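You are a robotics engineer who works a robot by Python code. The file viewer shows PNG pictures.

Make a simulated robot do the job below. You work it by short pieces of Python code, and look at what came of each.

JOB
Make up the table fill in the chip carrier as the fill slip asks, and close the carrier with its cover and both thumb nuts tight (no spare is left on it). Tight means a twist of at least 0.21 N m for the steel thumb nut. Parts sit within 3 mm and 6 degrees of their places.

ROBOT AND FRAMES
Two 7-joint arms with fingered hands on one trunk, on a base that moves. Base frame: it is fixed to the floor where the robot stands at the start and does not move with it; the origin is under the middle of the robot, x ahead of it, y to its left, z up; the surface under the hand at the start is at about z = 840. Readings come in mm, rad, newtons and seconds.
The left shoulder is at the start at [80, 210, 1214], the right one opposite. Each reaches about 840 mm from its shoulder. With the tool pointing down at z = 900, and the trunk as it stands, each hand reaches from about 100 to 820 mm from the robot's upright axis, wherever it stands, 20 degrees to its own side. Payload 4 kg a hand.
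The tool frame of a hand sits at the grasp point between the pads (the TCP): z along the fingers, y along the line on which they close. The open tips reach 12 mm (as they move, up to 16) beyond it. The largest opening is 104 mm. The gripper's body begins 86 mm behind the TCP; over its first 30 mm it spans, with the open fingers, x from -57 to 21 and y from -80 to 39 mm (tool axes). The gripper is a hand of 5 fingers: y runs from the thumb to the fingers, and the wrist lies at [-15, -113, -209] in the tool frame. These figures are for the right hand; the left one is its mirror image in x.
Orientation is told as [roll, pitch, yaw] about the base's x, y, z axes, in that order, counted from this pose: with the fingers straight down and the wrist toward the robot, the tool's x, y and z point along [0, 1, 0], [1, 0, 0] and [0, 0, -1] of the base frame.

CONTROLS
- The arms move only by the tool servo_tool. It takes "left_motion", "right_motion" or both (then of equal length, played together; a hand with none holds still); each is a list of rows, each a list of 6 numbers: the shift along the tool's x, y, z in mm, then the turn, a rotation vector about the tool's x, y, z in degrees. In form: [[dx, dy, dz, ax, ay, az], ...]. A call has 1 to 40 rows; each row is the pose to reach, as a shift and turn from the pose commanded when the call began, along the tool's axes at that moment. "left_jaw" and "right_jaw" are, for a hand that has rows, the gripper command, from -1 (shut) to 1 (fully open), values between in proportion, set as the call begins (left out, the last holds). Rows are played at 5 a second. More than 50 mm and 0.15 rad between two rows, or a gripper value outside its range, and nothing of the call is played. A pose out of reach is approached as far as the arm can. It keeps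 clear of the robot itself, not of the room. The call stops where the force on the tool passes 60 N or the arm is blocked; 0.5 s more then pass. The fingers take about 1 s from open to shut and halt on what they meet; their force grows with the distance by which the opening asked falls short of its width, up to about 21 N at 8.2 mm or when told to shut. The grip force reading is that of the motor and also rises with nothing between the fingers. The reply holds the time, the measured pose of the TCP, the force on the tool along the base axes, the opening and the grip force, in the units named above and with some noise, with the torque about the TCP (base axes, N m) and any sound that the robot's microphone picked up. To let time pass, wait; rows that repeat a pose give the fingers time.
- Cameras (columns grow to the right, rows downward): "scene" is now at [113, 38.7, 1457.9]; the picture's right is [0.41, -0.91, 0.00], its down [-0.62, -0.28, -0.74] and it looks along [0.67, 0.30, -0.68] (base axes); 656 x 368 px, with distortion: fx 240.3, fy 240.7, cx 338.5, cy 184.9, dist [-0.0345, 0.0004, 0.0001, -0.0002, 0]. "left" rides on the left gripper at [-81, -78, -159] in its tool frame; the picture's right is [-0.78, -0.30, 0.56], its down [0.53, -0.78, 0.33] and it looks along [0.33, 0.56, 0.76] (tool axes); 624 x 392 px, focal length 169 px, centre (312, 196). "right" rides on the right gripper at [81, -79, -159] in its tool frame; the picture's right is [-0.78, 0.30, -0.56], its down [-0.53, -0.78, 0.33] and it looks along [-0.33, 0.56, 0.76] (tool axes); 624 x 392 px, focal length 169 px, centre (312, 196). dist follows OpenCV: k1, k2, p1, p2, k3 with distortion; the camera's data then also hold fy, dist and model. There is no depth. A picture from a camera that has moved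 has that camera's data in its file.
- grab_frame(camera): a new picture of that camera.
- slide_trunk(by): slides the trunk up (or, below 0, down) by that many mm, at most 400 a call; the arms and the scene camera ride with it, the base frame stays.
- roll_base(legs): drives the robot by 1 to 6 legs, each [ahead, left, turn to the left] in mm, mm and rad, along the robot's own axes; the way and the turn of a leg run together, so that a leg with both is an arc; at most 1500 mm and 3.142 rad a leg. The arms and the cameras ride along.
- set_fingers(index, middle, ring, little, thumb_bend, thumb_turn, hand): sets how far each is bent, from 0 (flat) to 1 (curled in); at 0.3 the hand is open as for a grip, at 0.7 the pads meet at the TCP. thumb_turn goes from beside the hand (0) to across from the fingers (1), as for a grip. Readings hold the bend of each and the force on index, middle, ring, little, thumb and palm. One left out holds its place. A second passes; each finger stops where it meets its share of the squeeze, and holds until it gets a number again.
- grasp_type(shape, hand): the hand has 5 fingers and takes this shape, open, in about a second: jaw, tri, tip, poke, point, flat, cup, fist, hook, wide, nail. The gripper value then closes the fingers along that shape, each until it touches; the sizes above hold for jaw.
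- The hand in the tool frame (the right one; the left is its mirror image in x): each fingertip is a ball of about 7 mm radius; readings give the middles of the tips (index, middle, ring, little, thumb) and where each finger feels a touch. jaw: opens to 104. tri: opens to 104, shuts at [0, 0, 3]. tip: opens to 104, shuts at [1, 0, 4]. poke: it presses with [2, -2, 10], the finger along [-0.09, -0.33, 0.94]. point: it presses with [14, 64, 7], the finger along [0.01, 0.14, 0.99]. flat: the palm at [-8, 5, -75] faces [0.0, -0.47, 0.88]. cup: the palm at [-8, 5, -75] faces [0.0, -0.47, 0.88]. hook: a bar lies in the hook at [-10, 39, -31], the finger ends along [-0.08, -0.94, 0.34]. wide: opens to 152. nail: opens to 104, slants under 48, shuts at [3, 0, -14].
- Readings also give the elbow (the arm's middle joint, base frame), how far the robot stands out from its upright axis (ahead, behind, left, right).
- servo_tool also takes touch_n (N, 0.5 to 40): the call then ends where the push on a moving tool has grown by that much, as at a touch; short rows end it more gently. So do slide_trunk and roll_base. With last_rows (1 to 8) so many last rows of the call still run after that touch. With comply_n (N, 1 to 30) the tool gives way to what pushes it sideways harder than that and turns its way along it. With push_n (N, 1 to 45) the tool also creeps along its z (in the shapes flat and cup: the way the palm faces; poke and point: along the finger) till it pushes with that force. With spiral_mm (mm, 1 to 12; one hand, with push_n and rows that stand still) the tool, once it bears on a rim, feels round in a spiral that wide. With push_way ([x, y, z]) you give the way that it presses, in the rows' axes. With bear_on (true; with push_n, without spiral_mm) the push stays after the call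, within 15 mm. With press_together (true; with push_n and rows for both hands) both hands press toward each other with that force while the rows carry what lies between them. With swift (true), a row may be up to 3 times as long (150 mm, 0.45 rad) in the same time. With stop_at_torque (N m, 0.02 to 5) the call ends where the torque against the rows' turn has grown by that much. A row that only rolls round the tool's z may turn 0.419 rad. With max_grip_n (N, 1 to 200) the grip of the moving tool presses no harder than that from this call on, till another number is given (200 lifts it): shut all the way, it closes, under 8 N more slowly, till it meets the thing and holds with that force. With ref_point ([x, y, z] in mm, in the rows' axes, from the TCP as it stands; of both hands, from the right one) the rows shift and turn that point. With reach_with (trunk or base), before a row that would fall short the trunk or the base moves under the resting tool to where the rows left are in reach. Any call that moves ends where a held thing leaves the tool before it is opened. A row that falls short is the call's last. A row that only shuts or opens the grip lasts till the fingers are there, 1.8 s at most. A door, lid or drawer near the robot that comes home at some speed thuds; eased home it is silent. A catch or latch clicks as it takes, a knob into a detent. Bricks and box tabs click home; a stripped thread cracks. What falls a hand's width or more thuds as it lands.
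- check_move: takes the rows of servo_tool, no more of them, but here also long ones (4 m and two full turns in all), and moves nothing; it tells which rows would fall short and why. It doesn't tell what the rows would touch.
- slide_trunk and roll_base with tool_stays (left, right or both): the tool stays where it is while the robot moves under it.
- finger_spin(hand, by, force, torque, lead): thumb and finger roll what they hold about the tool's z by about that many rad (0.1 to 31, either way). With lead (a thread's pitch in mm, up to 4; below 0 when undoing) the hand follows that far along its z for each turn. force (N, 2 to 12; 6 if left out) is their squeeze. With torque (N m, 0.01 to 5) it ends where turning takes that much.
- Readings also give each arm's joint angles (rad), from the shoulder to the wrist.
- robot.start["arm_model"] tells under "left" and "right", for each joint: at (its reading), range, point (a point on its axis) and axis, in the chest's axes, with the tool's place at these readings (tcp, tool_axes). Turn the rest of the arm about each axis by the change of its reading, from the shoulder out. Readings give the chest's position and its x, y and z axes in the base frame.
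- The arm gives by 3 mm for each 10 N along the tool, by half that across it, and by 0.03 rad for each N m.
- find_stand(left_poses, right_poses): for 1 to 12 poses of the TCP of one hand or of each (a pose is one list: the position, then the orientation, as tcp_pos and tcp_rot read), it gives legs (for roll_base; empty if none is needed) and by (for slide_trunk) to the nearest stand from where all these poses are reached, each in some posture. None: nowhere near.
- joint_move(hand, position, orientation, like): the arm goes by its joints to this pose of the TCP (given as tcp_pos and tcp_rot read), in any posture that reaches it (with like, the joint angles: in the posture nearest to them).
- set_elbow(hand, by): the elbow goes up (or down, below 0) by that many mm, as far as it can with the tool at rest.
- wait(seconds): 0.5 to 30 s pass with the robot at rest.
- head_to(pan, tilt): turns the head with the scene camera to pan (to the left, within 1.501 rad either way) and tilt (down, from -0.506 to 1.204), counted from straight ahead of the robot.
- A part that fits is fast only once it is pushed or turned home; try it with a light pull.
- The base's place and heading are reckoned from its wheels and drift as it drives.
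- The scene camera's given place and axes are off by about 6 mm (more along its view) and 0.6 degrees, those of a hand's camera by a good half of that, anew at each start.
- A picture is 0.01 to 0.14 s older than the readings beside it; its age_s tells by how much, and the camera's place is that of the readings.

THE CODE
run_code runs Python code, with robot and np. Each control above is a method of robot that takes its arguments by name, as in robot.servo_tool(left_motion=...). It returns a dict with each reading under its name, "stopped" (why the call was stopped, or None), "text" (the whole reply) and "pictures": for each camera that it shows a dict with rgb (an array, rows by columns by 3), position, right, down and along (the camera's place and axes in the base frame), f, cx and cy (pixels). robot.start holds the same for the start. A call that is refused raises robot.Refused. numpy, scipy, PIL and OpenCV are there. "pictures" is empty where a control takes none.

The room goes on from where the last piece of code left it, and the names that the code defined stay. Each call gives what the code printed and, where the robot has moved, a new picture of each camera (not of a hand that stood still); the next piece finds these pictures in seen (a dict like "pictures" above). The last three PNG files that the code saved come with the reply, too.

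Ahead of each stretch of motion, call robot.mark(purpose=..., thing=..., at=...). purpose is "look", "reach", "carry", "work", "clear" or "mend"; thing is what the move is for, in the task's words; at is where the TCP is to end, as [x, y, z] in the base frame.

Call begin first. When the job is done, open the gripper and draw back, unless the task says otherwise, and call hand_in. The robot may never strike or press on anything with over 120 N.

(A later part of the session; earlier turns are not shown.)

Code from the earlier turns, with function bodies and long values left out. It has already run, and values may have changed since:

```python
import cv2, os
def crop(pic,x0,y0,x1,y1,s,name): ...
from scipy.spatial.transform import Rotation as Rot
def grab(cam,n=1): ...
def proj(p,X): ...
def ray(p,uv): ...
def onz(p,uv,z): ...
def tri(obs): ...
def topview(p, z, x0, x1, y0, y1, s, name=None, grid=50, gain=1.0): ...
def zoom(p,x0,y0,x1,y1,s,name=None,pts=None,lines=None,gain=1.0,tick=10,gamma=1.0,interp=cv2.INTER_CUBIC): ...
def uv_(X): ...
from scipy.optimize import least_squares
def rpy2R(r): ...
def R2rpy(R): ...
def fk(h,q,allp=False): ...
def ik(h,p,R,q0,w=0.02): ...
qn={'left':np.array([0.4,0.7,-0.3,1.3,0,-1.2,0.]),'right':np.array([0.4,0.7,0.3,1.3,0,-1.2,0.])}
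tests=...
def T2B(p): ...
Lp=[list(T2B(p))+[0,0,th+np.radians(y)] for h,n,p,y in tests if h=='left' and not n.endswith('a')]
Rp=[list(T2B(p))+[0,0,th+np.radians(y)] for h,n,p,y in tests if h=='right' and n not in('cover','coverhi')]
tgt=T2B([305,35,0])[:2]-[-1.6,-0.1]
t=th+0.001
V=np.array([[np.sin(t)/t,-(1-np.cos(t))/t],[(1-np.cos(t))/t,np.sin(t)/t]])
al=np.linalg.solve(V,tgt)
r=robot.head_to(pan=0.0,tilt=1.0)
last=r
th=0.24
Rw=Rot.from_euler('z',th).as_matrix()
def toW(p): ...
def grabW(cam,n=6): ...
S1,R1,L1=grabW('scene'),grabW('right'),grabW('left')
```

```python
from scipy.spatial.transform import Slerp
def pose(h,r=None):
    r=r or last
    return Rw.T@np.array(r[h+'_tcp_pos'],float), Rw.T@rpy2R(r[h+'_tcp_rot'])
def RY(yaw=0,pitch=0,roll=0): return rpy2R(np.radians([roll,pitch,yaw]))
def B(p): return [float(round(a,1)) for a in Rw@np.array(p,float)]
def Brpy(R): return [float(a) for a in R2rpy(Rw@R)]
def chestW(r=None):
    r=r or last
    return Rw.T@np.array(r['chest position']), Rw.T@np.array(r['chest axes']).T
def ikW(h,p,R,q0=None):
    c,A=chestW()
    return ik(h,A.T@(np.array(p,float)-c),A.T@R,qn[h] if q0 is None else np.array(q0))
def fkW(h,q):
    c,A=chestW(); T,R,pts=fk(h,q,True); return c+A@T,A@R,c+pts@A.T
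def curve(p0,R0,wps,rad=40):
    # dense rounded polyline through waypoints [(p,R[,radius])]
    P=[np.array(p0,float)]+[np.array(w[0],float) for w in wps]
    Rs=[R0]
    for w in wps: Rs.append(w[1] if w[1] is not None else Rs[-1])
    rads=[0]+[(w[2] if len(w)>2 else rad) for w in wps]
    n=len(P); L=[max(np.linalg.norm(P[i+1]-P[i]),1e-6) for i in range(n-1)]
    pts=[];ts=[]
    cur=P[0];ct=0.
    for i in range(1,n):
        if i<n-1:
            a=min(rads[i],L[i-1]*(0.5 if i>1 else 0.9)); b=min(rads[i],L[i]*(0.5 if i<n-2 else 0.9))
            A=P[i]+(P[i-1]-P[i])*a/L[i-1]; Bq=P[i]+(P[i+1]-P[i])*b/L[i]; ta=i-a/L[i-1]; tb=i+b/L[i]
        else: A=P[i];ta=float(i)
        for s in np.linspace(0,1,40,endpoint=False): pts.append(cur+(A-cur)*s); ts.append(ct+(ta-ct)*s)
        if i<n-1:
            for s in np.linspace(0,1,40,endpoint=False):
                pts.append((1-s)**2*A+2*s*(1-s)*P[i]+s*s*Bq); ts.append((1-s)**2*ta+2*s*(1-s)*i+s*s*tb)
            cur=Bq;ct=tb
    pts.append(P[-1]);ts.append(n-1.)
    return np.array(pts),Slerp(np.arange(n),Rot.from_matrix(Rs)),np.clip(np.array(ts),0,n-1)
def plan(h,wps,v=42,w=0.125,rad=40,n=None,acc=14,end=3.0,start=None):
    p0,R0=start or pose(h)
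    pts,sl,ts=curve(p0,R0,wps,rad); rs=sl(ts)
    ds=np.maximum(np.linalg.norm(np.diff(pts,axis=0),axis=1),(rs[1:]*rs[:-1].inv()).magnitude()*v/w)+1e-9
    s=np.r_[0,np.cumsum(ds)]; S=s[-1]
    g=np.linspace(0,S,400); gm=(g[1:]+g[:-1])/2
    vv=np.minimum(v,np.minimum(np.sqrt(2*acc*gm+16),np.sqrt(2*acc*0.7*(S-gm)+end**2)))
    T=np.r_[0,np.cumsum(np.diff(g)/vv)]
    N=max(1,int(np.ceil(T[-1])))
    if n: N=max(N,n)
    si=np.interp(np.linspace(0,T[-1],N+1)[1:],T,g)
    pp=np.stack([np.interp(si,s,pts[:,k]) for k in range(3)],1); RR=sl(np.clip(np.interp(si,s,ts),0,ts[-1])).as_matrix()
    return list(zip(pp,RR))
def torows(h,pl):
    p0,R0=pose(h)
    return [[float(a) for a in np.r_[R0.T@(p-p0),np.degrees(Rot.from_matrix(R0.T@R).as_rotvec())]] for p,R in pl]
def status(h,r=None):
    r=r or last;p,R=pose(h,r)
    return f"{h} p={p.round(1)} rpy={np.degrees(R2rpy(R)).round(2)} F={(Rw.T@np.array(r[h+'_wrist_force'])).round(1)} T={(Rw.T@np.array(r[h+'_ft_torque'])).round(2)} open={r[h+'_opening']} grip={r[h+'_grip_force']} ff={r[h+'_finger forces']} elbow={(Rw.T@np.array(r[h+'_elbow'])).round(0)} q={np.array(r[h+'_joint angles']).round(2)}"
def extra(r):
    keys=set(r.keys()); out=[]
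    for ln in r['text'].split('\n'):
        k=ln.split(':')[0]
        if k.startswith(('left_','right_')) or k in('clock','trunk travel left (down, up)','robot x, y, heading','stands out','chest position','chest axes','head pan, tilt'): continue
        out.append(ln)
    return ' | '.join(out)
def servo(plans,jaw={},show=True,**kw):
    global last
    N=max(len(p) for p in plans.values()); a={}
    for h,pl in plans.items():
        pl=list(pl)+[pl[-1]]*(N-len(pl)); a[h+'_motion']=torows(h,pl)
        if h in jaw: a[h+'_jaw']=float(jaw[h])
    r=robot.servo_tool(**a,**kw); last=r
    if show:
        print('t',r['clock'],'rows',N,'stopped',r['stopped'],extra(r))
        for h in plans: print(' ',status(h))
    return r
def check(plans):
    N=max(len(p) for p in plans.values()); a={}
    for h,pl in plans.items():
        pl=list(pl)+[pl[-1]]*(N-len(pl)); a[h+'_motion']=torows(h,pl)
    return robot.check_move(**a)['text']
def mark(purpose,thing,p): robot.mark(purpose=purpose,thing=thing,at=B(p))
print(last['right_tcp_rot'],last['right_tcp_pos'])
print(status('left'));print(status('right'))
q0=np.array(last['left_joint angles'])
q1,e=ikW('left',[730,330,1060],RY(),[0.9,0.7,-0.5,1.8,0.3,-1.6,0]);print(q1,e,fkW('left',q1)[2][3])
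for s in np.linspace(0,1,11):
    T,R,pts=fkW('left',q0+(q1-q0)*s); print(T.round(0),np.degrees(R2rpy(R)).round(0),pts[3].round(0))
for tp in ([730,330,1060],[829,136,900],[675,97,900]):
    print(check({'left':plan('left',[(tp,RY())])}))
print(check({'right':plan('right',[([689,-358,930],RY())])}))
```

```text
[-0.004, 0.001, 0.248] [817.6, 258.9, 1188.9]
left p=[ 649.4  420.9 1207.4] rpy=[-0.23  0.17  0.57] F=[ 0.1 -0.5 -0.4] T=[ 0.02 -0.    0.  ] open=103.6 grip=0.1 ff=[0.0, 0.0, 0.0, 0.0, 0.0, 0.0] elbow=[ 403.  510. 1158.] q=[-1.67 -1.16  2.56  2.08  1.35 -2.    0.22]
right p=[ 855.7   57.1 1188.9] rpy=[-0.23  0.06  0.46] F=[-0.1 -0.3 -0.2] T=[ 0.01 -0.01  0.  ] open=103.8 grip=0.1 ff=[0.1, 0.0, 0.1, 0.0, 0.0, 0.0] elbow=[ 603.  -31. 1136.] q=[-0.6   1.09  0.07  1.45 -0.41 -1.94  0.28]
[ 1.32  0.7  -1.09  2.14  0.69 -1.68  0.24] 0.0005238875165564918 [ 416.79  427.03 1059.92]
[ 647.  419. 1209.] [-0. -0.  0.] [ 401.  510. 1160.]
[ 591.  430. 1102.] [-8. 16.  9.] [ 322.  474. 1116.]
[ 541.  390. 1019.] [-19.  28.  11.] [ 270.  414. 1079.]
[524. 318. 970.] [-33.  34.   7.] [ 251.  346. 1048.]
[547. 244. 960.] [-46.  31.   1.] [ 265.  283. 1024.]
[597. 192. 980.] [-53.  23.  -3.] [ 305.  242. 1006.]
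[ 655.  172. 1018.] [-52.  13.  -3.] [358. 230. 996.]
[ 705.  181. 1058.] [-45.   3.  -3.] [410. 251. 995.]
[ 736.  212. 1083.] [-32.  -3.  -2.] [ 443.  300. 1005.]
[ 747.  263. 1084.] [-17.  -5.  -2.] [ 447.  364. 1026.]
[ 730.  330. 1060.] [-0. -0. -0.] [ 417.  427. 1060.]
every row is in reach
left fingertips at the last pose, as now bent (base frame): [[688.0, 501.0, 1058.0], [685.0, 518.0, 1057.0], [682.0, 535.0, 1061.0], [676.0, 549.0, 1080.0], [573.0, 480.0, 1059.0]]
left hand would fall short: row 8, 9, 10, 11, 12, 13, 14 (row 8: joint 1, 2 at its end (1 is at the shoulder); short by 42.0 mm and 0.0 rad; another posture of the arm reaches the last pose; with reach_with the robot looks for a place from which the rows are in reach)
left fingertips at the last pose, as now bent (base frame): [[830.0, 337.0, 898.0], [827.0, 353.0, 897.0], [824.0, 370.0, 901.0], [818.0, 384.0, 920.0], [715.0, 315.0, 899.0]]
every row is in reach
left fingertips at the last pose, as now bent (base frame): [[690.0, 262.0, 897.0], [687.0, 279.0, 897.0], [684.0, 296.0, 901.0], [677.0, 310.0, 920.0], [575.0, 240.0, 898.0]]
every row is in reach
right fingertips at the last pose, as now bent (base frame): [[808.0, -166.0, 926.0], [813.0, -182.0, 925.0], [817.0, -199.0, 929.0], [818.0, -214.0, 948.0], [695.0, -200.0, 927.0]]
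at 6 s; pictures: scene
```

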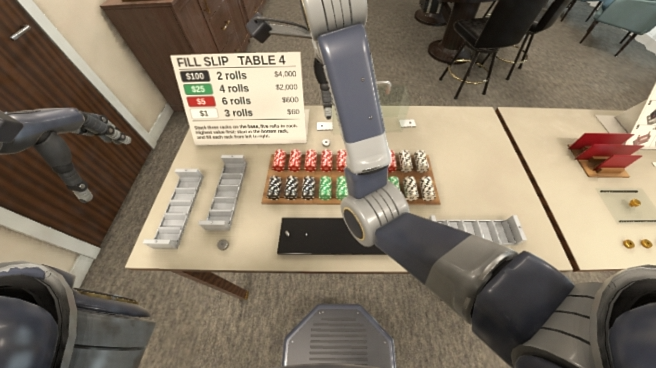

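```python
mark('reach','first chip rack',[689,-358,915])
last=robot.grasp_type(shape='tri',hand='right')
print(last['right_fingertips'],last['right_bend'])
r=servo({'right':plan('right',[([700,-340,990],RY(),60),([689,-358,915],RY())])})
mark('reach','black $100 rolls',[740,310,1040])
q1,e=ikW('left',[740,310,1040],RY(),[0.9,0.6,-0.6,1.9,0.3,-1.6,0]);print(q1,e)
last=robot.joint_move(hand='left',position=B([740,310,1040]),orientation=Brpy(RY()),like=[float(a) for a in q1])
print(last['stopped'],extra(last));print(status('left'));print(status('right'))
```

```text
[[7.6, 57.6, 2.2], [-9.1, 58.1, 3.9], [-25.3, -6.9, -50.5], [-36.6, -8.5, -55.0], [0.2, -59.5, 1.8]] [0.31, 0.3, 0.92, 0.92, 0.3, 0.97]
t 10.9 rows 16 stopped None right joints allow a turn about the tool's z of: [4.189, -0.873]
  right p=[ 686.6 -361.7  913.6] rpy=[-0.11  0.11  0.06] F=[-0.  -0.5  0.3] T=[ 0.02 -0.03  0.03] open=102.2 grip=0.0 ff=[0.0, 0.1, 0.0, 0.1, 0.0, 0.0] elbow=[ 403. -168.  993.] q=[ 0.19  0.07  0.68  1.9   0.44 -1.51 -0.8 ]
[ 1.21  0.57 -1.05  2.13  0.53 -1.68  0.19] 0.0005597953663528686
None 
left p=[ 742.1  310.  1040.8] rpy=[-0.06 -0.11  0.06] F=[-0.1 -0.2  0. ] T=[ 0.   -0.02 -0.01] open=103.6 grip=0.0 ff=[0.0, 0.0, 0.1, 0.1, 0.1, 0.1] elbow=[ 425.  388. 1036.] q=[ 1.21  0.56 -1.05  2.14  0.52 -1.68  0.19]
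right p=[ 686.8 -361.8  914.1] rpy=[-0.11  0.    0.06] F=[ 0.4 -1.  -0.8] T=[ 0.    0.   -0.02] open=102.2 grip=0.1 ff=[0.1, 0.1, 0.0, 0.1, 0.0, 0.0] elbow=[ 403. -168.  993.] q=[ 0.2   0.07  0.68  1.9   0.44 -1.51 -0.8 ]
at 18 s; pictures: scene, right, left
```

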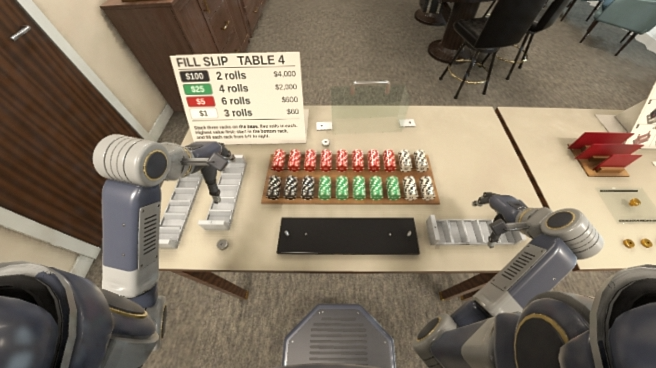

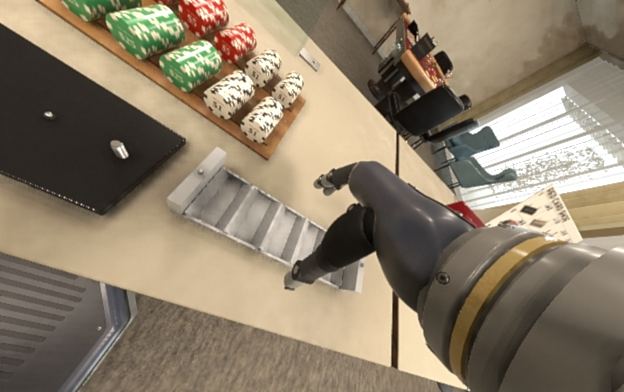

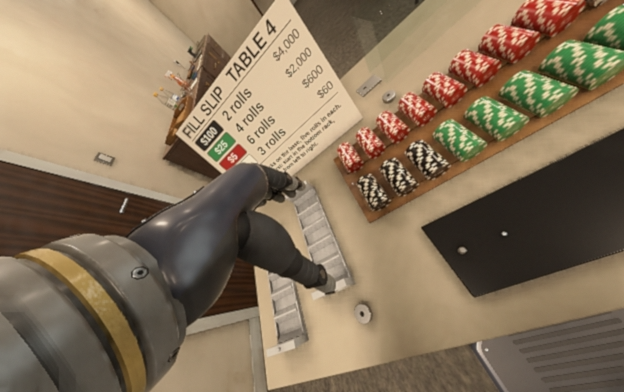

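```python
S2,R2,L2=grabW('scene'),grabW('right'),grabW('left')
zoom(R2,155,135,375,305,7,'a.png')
zoom(R2,0,20,200,225,6,'b.png',gamma=0.7)
zoom(L2,340,130,624,330,5,'c.png',gamma=0.7)
```

```text
at 18 s; pictures: a.png, b.png, c.png
```

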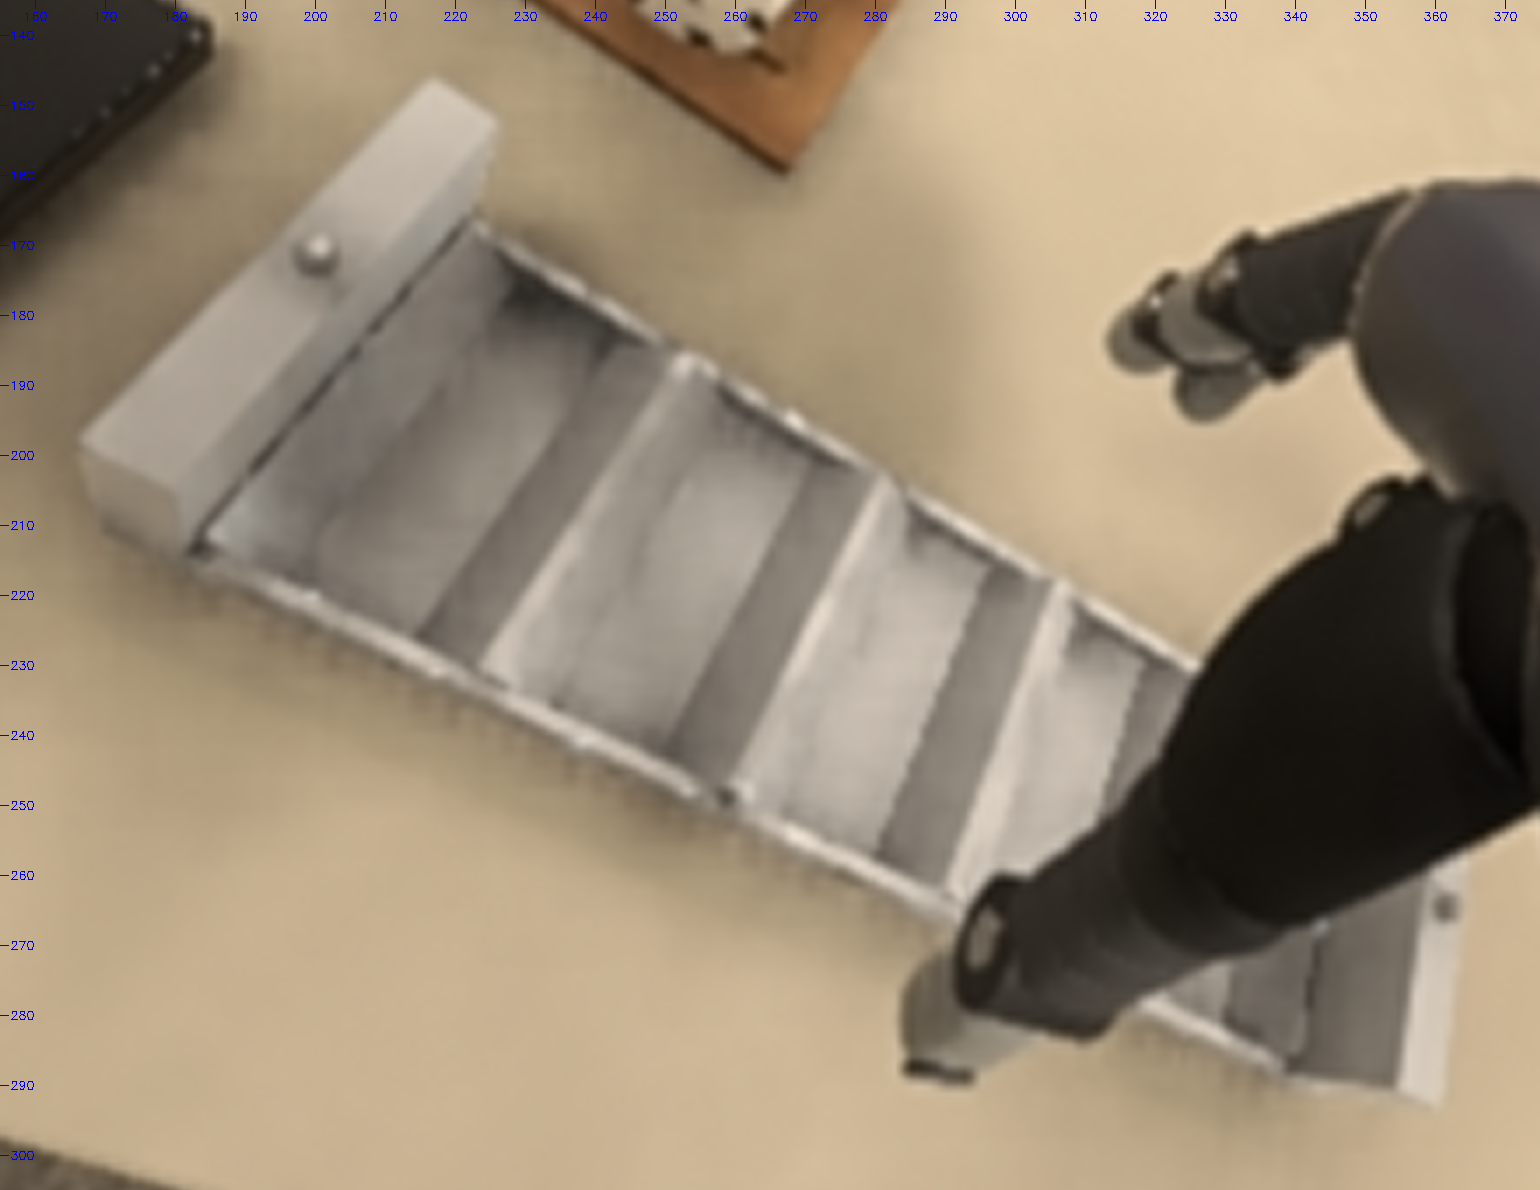

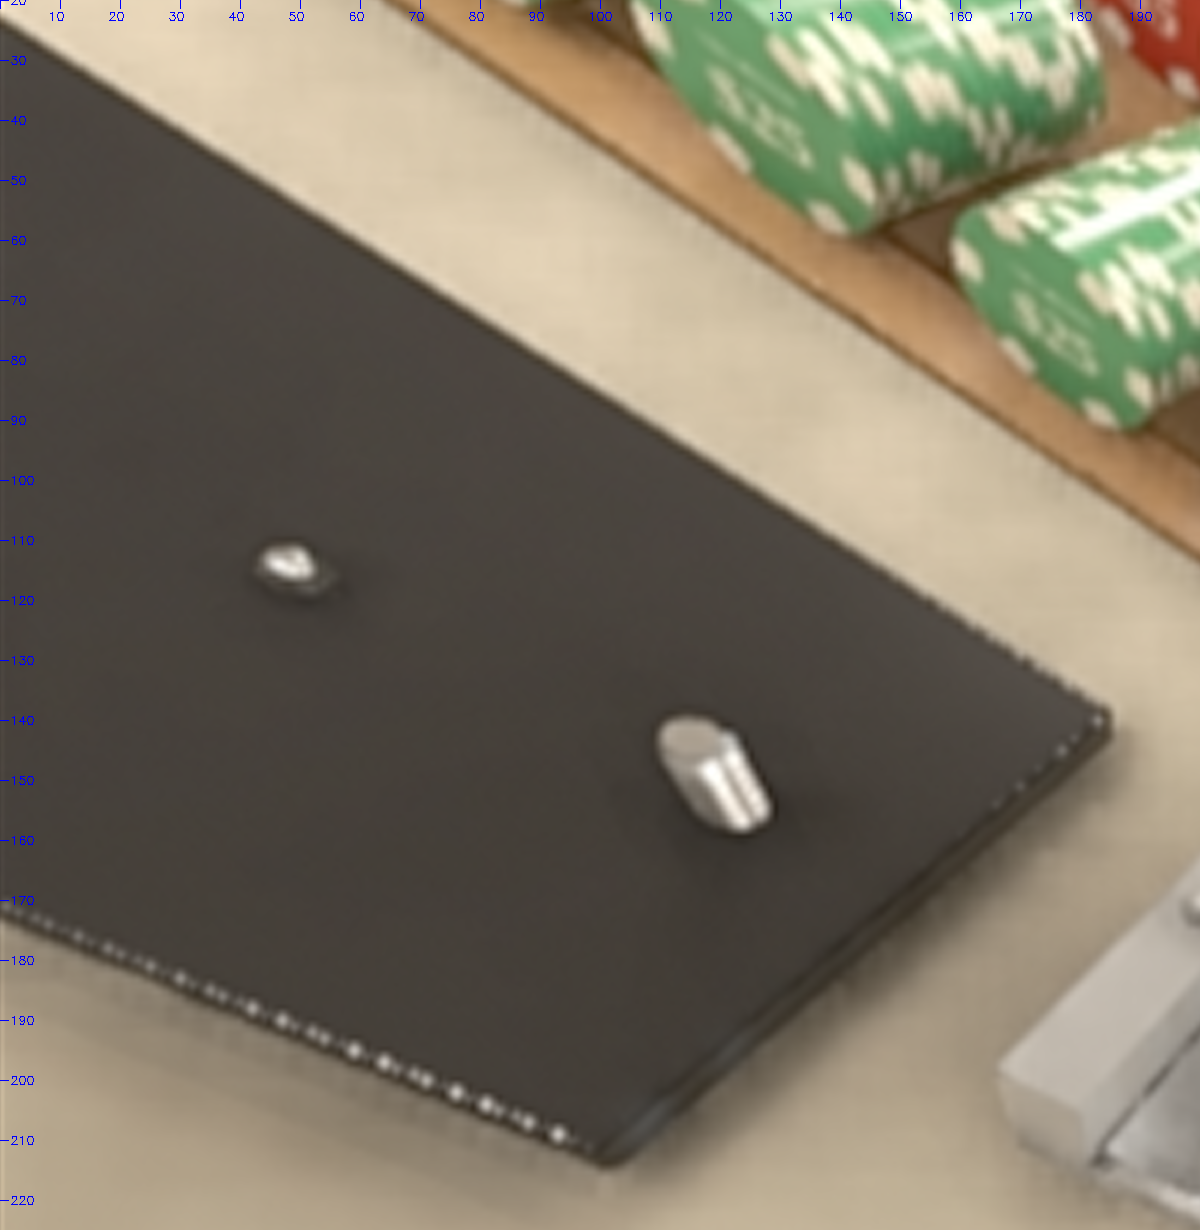

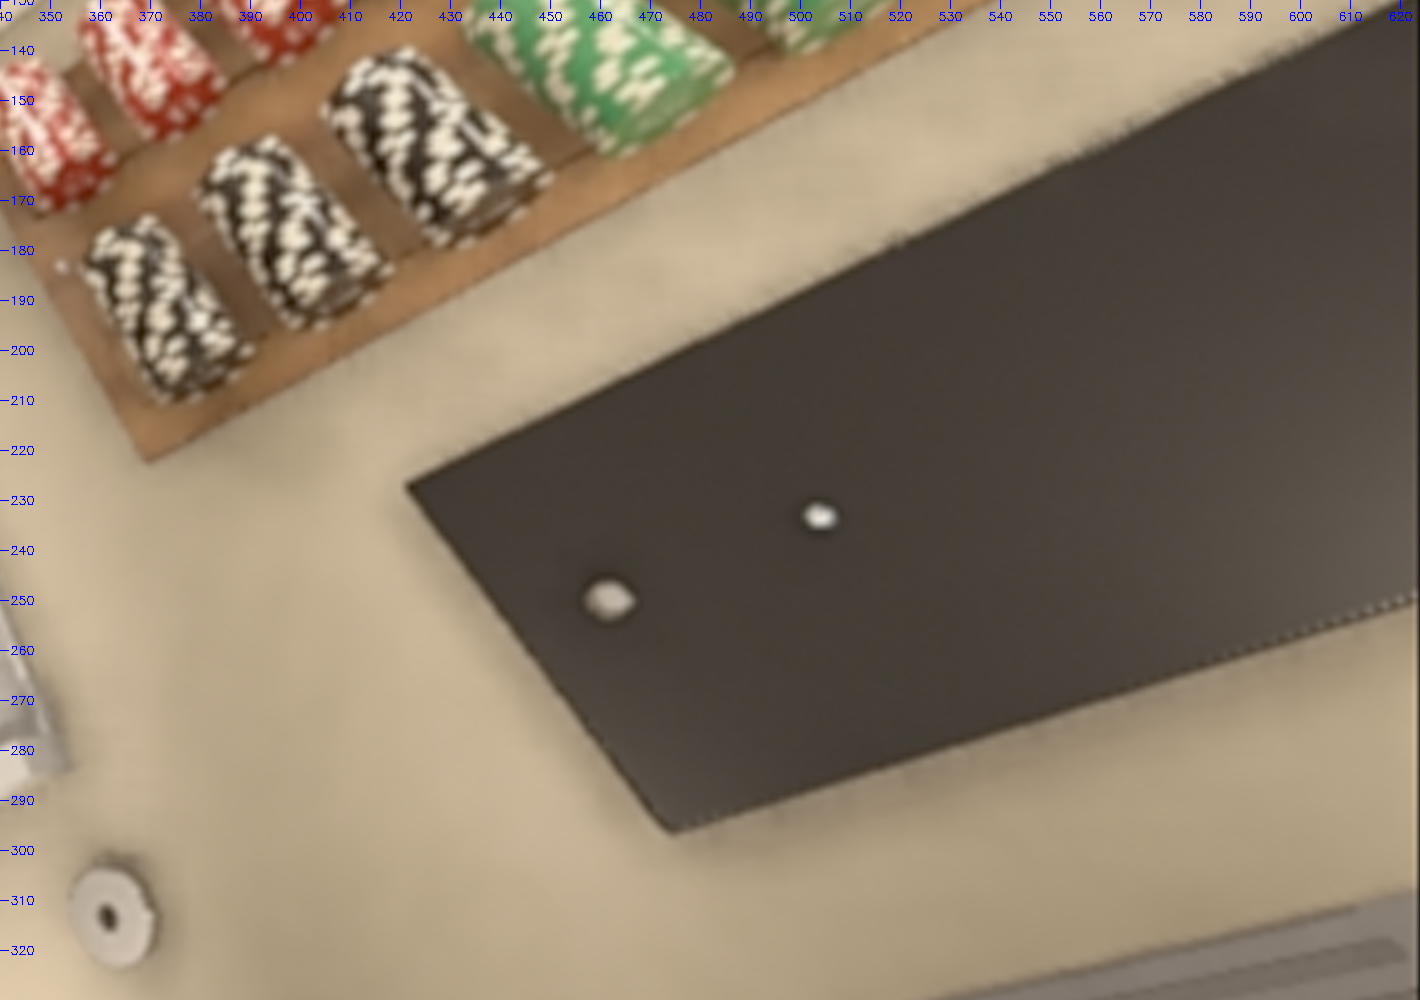

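```python
zoom(S2,255,130,530,265,6,'a.png')
zoom(R1,60,250,390,392,5,'b.png',gamma=0.8)
zoom(L1,300,60,624,290,5,'c.png',gamma=0.8)
```

```text
at 18 s; pictures: a.png, b.png, c.png
```

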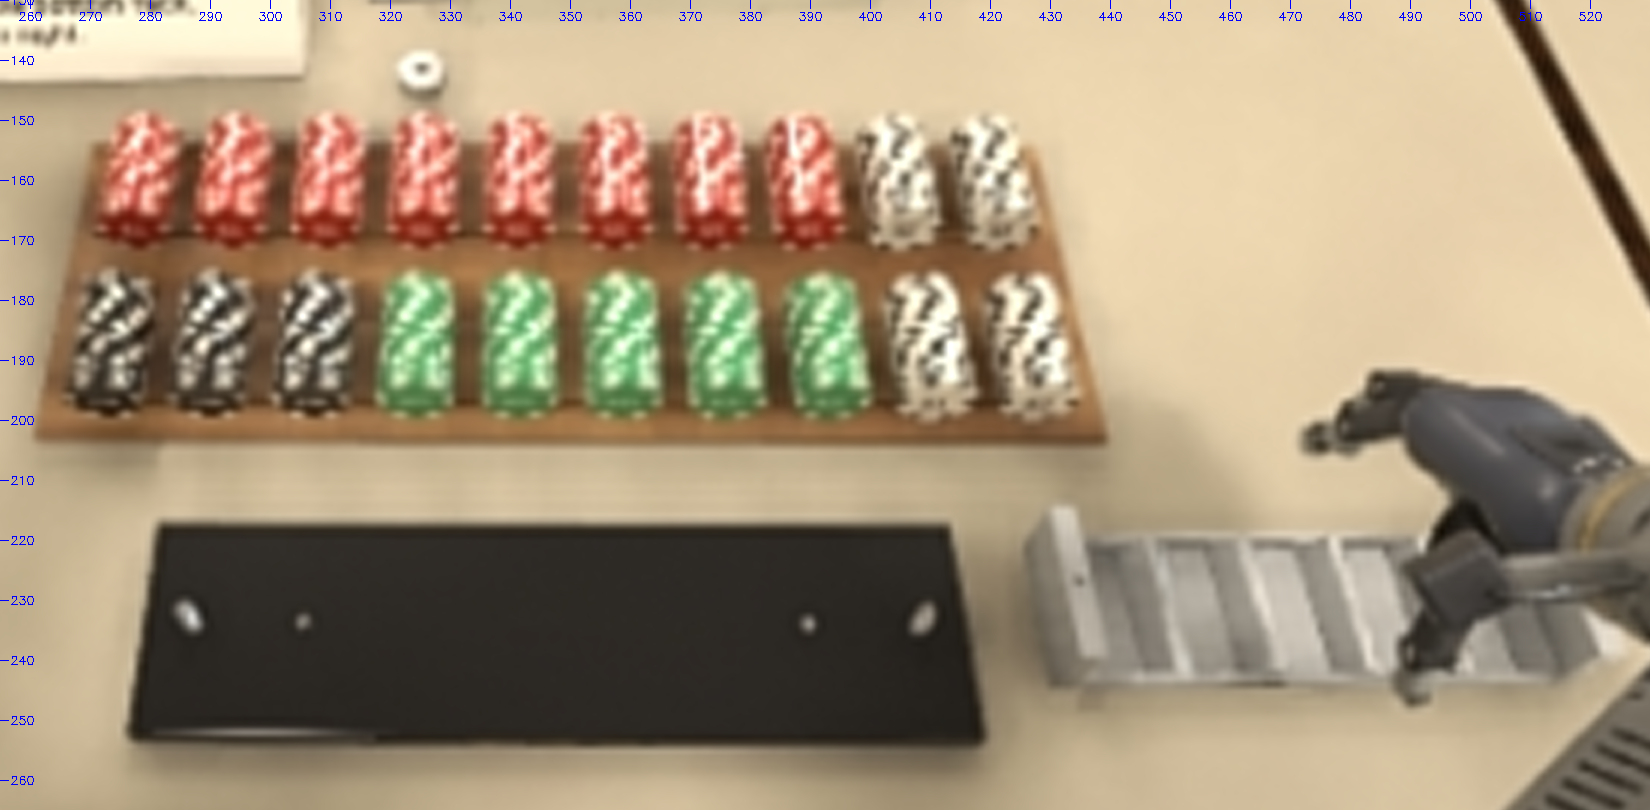

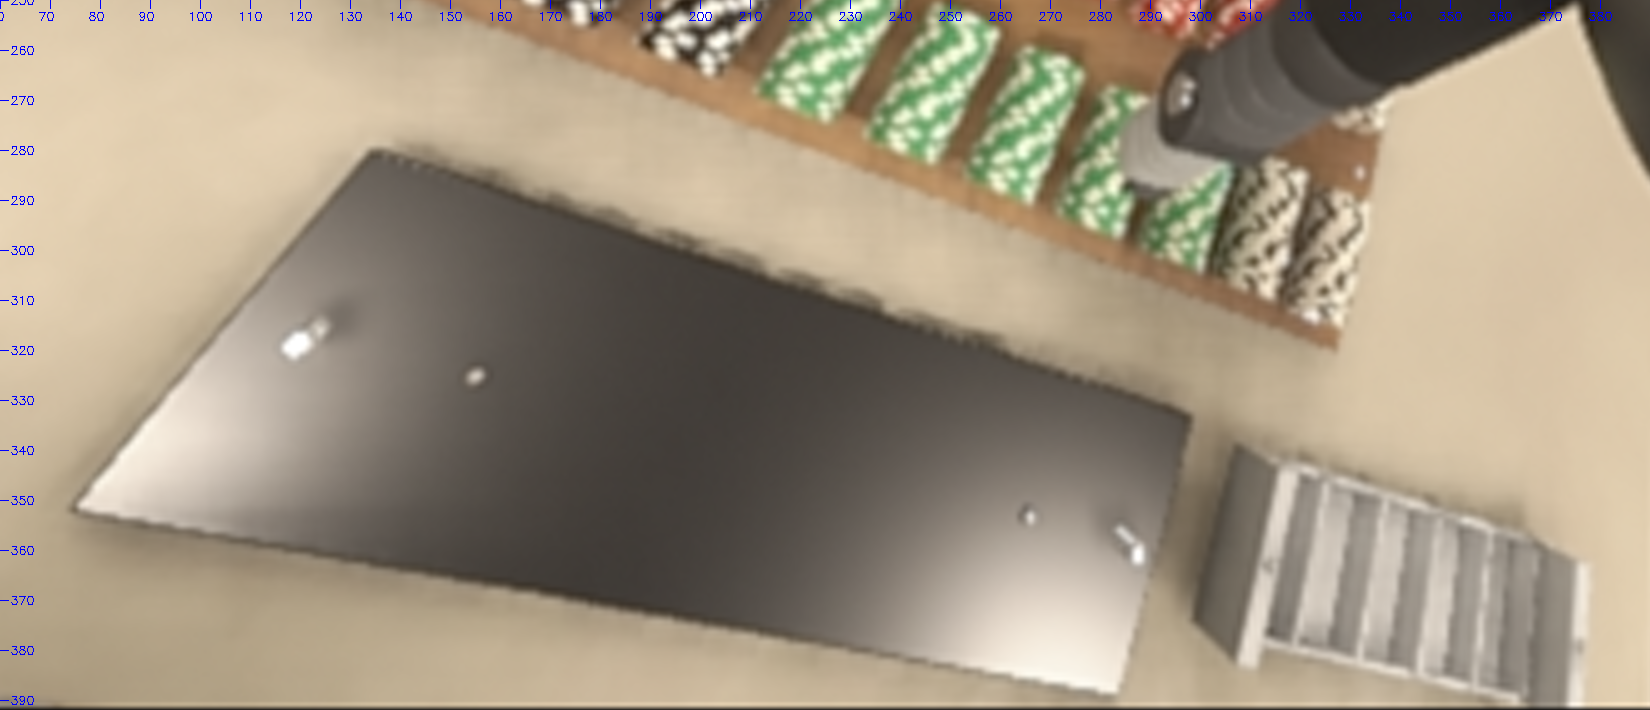

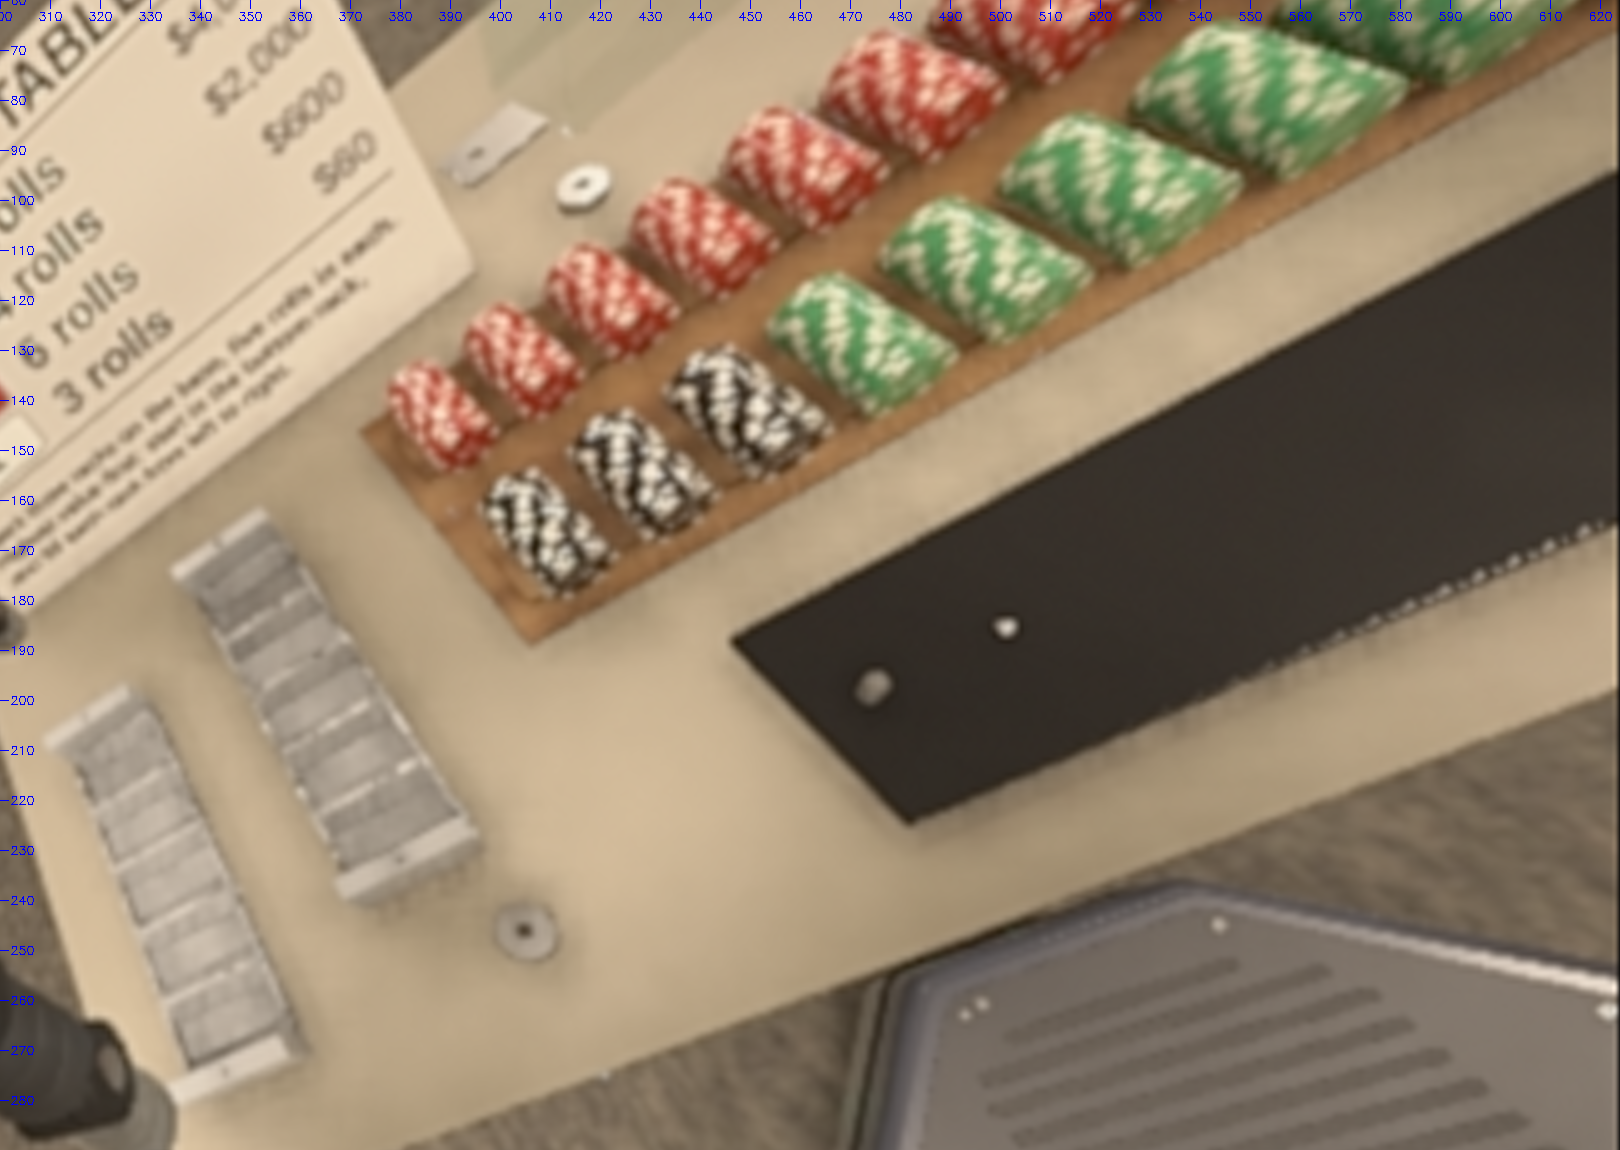

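```python
from scipy.ndimage import map_coordinates, gaussian_filter
VIEWS={}
def addview(n,p,cam):
    p=dict(p);p['cam']=cam
    if not p.get('shifted'): p['cx']-=0.5;p['cy']-=0.5;p['shifted']=True
    VIEWS[n]=p
    for i in range(6): 
        PAR[f'{n}_e{i}']=0.;PRI[f'{n}_e{i}']=(0.,0.2 if i<3 else 0.0007)
PAR={};PRI={}
def setp(k,v,s): PAR[k]=float(v);PRI[k]=(float(v),s)
for c,(st,sr) in {'scene':(4,0.007),'left':(2.2,0.004),'right':(2.2,0.004)}.items():
    for i in range(6): setp(f'{c}_m{i}',0,st if i<3 else sr)
for n,p,c in [('S1',S1,'scene'),('S2',S2,'scene'),('R1',R1,'right'),('R2',R2,'right'),('L1',L1,'left'),('L2',L2,'left')]: addview(n,p,c)
def cam(n,P=None):
    P=P or PAR;p=VIEWS[n];q=dict(p);c=p['cam']
    d=np.array([P[f'{c}_m{i}']+P[f'{n}_e{i}'] for i in range(6)])
    R=np.stack([p['right'],p['down'],p['along']],1)
    U,_,Vt=np.linalg.svd(R);R=U@Vt
    q['position']=p['position']+R@d[:3];R=R@cv2.Rodrigues(d[3:])[0]
    q['right'],q['down'],q['along']=R.T
    return q
for k,v,s in [('zt',840,10),('b_u',672,20),('b_v',5,20),('b_a',0,.1),('b_h',8,5),('b_l',200,20),('b_w',55,20),('pin',122,10),('pinh',4,2),('stud',178,10),('studh',22,10),
 ('r_l',128,10),('r_w',38,5),('r_t',13,5),('r_h',46,10),('r_s',13,5),('C_u',689,20),('C_v',-358,20),('C_a',0,.1),('A_u',818,20),('A_v',405,20),('A_a',np.pi/2,.1),('B_u',757,20),('B_v',545,20),('B_a',np.pi/2,.1),
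 ('t_u',880,20),('t_v',0,20),('t_a',0,.1),('t_l',285,20),('t_w',100,20),('t_h',5,5),('n1_u',643,20),('n1_v',370,20),('n2_u',1035,20),('n2_v',87,20),('n_h',12,6)]: setp(k,v,s)
def place(u,v,a,z,pts):
    c,s=np.cos(a),np.sin(a)
    return {k:np.array([u+c*x-s*y,v+s*x+c*y,z+zz]) for k,(x,y,zz) in pts.items()}
def rackpts(P):
    d={}
    for e,sy in(('L',1),('R',-1)):
        d['pin'+e]=(0,sy*P['pin'],P['r_h']+P['pinh']*0.7); d['pb'+e]=(0,sy*P['pin'],P['r_h']);d['hole'+e]=(0,sy*P['pin'],0)
        for f,sx in(('F',1),('N',-1)):
            d[f'{e}{f}ot']=(sx*P['r_w'],sy*P['r_l'],P['r_h']);d[f'{e}{f}it']=(sx*P['r_w'],sy*(P['r_l']-P['r_t']),P['r_h'])
            d[f'{e}{f}ob']=(sx*P['r_w'],sy*P['r_l'],0);d[f'{e}{f}is']=(sx*P['r_w'],sy*(P['r_l']-P['r_t']),P['r_s'])
    return d
EXTRA=[]
def model(P):
    M={}
    d={}
    for e,sy in(('L',1),('R',-1)):
        d['pin'+e]=(0,sy*P['pin'],P['b_h']+P['pinh']*0.7);d['stud'+e]=(0,sy*P['stud'],P['b_h']+P['studh']);d['sb'+e]=(0,sy*P['stud'],P['b_h']);d['pb'+e]=(0,sy*P['pin'],P['b_h'])
        for f,sx in(('F',1),('N',-1)):
            d[f+e+'t']=(sx*P['b_w'],sy*P['b_l'],P['b_h']);d[f+e+'b']=(sx*P['b_w'],sy*P['b_l'],0)
    M.update({'b.'+k:v for k,v in place(P['b_u'],P['b_v'],P['b_a'],P['zt'],d).items()})
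    d={}
    for e,sy in(('L',1),('R',-1)):
        for f,sx in(('F',1),('N',-1)):
            d[f+e+'t']=(sx*P['t_w'],sy*P['t_l'],P['t_h']);d[f+e+'b']=(sx*P['t_w'],sy*P['t_l'],0)
    M.update({'t.'+k:v for k,v in place(P['t_u'],P['t_v'],P['t_a'],P['zt'],d).items()})
    rp=rackpts(P)
    for n in 'ABC': M.update({n+'.'+k:v for k,v in place(P[n+'_u'],P[n+'_v'],P[n+'_a'],P['zt'],rp).items()})
    for n in('n1','n2'): M[n]=np.array([P[n+'_u'],P[n+'_v'],P['zt']+P['n_h']])
    for f in EXTRA: M.update(f(P))
    return M
PTS=[];EDG={}
def addpts(vn,d,s=0.5):
    for k,uv in d.items(): PTS.append((vn,k,np.array(uv,float),s))
# racks A,B: yaw +90 -> local L end is the near end, local F side is +v (left)
addpts('R2',{'C.LNot':(166.4,197.9),'C.LFot':(217.1,146),'C.LFit':(226.3,152.3),'C.LNit':(179.9,205.4),'C.pinL':(200.1,171.2),'C.pinR':(361.4,264.6),'C.RNit':(354.6,290),'C.RNot':(360.9,293.1),'b.studR':(115,143.3),'b.FRt':(185,138.3),'t.NRb':(267.6,160)},0.4)
addpts('R2',{'b.pinR':(48.5,114)},0.8)
addpts('S2',{'b.FLt':(281.3,217.2),'b.FRt':(413,217.5),'b.NLb':(276.3,253.6),'b.NRb':(419.3,254.2),'b.pinL':(305.5,233.5),'b.pinR':(389.7,234),'b.studL':(285.7,231.5),'b.studR':(409.2,232),'C.pinL':(434.8,226.7),'C.LFot':(429.8,214.5),'C.LFit':(434.2,214.5),'C.LNot':(435,239.5),'C.LNit':(439.3,239.5),'n2':(325.2,141.3),'t.NLb':(260.8,203.5),'t.NRb':(439.7,204)},0.4)
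addpts('R1',{'b.pinL':(155.2,325.2),'b.pinR':(265.6,353),'b.studL':(119.2,319),'b.studR':(287.8,360.6),'b.NLt':(74.2,352.2),'b.NRt':(283.6,388.8),'b.FLb':(134.6,279.6),'b.FRb':(298.4,332.8),'C.pinL':(313.6,363),'C.pinR':(375.8,379.2),'C.LNob':(298.6,374),'C.LFob':(307.4,338.6),'t.NRt':(327.4,320),'n2':(261.7,192.7),'A.pinR':(114.8,140.8)})
addpts('L1',{'b.pinL':(501.2,185.4),'b.studL':(475.4,196.8),'b.FLt':(445.8,188),'b.NLb':(481.8,225.4),'n1':(404.8,246),'n2':(416.6,96.8),'t.NLb':(406.2,189),'A.pinL':(380.4,231.6),'A.pinR':(343.8,168.2),'B.pinL':(345,274.2),'B.pinR':(317.6,203)})
addpts('L2',{'b.pinL':(504,233.2),'b.studL':(461.4,249.6),'b.FLt':(421,226.8),'b.NLt':(474.2,296.8),'n1':(361.4,313.4),'t.NLb':(369.6,222.6)})
def resid(P,detail=False,views=None):
    M=model(P);C={n:cam(n,P) for n in (views or VIEWS)};out=[];det={}
    for vn,k,uv,s in PTS:
        if vn not in C: continue
        e=proj(C[vn],M[k])-uv;out.append(e/s);det[(vn,k)]=e
    for (vn,a,b),(xy,s) in EDG.items():
        if vn not in C: continue
        c=C[vn];Rm=np.stack([c['right'],c['down'],c['along']],1)
        n=np.cross((M[a]-c['position'])@Rm,(M[b]-c['position'])@Rm);n/=np.hypot(n[0],n[1])
        e=(xy@n[:2]+n[2])*c['f'];out.append(e/s);det[(vn,a,b)]=np.array([e.mean(),e.std(),len(e)])
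    if detail: return det
    return np.concatenate(out)
def solve(free=None,views=None,cov=False):
    ks=[k for k in PAR if (free is None or free(k))]
    sc=np.array([PRI[k][1] for k in ks]);mu=np.array([PRI[k][0] for k in ks])
    def f(x):
        P=dict(PAR);P.update(zip(ks,mu+x*sc));e=resid(P,views=views)
        e=np.sign(e)*np.sqrt(2*2.25*(np.sqrt(1+e*e/2.25)-1))
        return np.r_[e,x]
    x0=(np.array([PAR[k] for k in ks])-mu)/sc
    s=least_squares(f,x0,method='lm',max_nfev=4000)
    PAR.update(zip(ks,mu+s.x*sc))
    SD.update(zip(ks,np.sqrt(np.diag(np.linalg.inv(s.jac.T@s.jac)))*sc))
    return s.cost
SD={}
def show(pred=lambda k:'_e' not in k):
    print('  '.join(f"{k}={(np.degrees(PAR[k]) if k.endswith(('_a','m3','m4','m5','_rx','_ry')) else PAR[k]):.2f}({(np.degrees(SD.get(k,0)) if k.endswith(('_a','m3','m4','m5','_rx','_ry')) else SD.get(k,0)):.2f})" for k in PAR if pred(k)))
print(solve());show()
for k,e in resid(PAR,True).items():
    if np.abs(e[:2]).max()>0.7: print(k,e)
```

```text
25.394961126534902
scene_m0=1.13(2.97)  scene_m1=-1.28(2.84)  scene_m2=2.79(1.85)  scene_m3=0.18(0.23)  scene_m4=-0.20(0.22)  scene_m5=-0.17(0.14)  left_m0=1.59(1.67)  left_m1=0.22(1.68)  left_m2=2.04(1.61)  left_m3=0.05(0.15)  left_m4=-0.07(0.14)  left_m5=0.10(0.15)  right_m0=0.49(1.64)  right_m1=-0.53(1.63)  right_m2=-2.99(1.60)  right_m3=-0.21(0.08)  right_m4=0.01(0.15)  right_m5=0.10(0.11)  zt=846.28(1.92)  b_u=673.89(1.61)  b_v=7.84(1.59)  b_a=0.41(0.12)  b_h=8.68(1.20)  b_l=199.46(0.35)  b_w=53.87(0.28)  pin=120.91(0.31)  pinh=3.49(0.82)  stud=175.37(0.37)  studh=19.86(0.89)  r_l=126.59(0.49)  r_w=37.20(0.23)  r_t=11.71(0.33)  r_h=40.73(1.15)  r_s=13.00(5.00)  C_u=687.42(1.63)  C_v=-356.62(1.65)  C_a=0.32(0.14)  A_u=814.37(2.00)  A_v=399.56(1.93)  A_a=90.22(0.41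)  B_u=754.08(2.30)  B_v=538.28(2.36)  B_a=89.97(0.58)  t_u=879.54(14.17)  t_v=-1.29(1.73)  t_a=0.32(0.15)  t_l=282.95(0.64)  t_w=100.47(14.17)  t_h=1.64(2.36)  n1_u=641.42(1.91)  n1_v=367.67(2.07)  n2_u=1031.00(2.75)  n2_v=87.11(2.04)  n_h=12.51(2.66)
('R2', 'C.pinR') [ 0.9  -0.04]
('R2', 'b.pinR') [-0.34  0.98]
('R1', 'b.FRb') [-1.05 -0.37]
('L2', 'b.studL') [1.36 0.01]
at 18 s; pictures: none, as the robot has not moved
```

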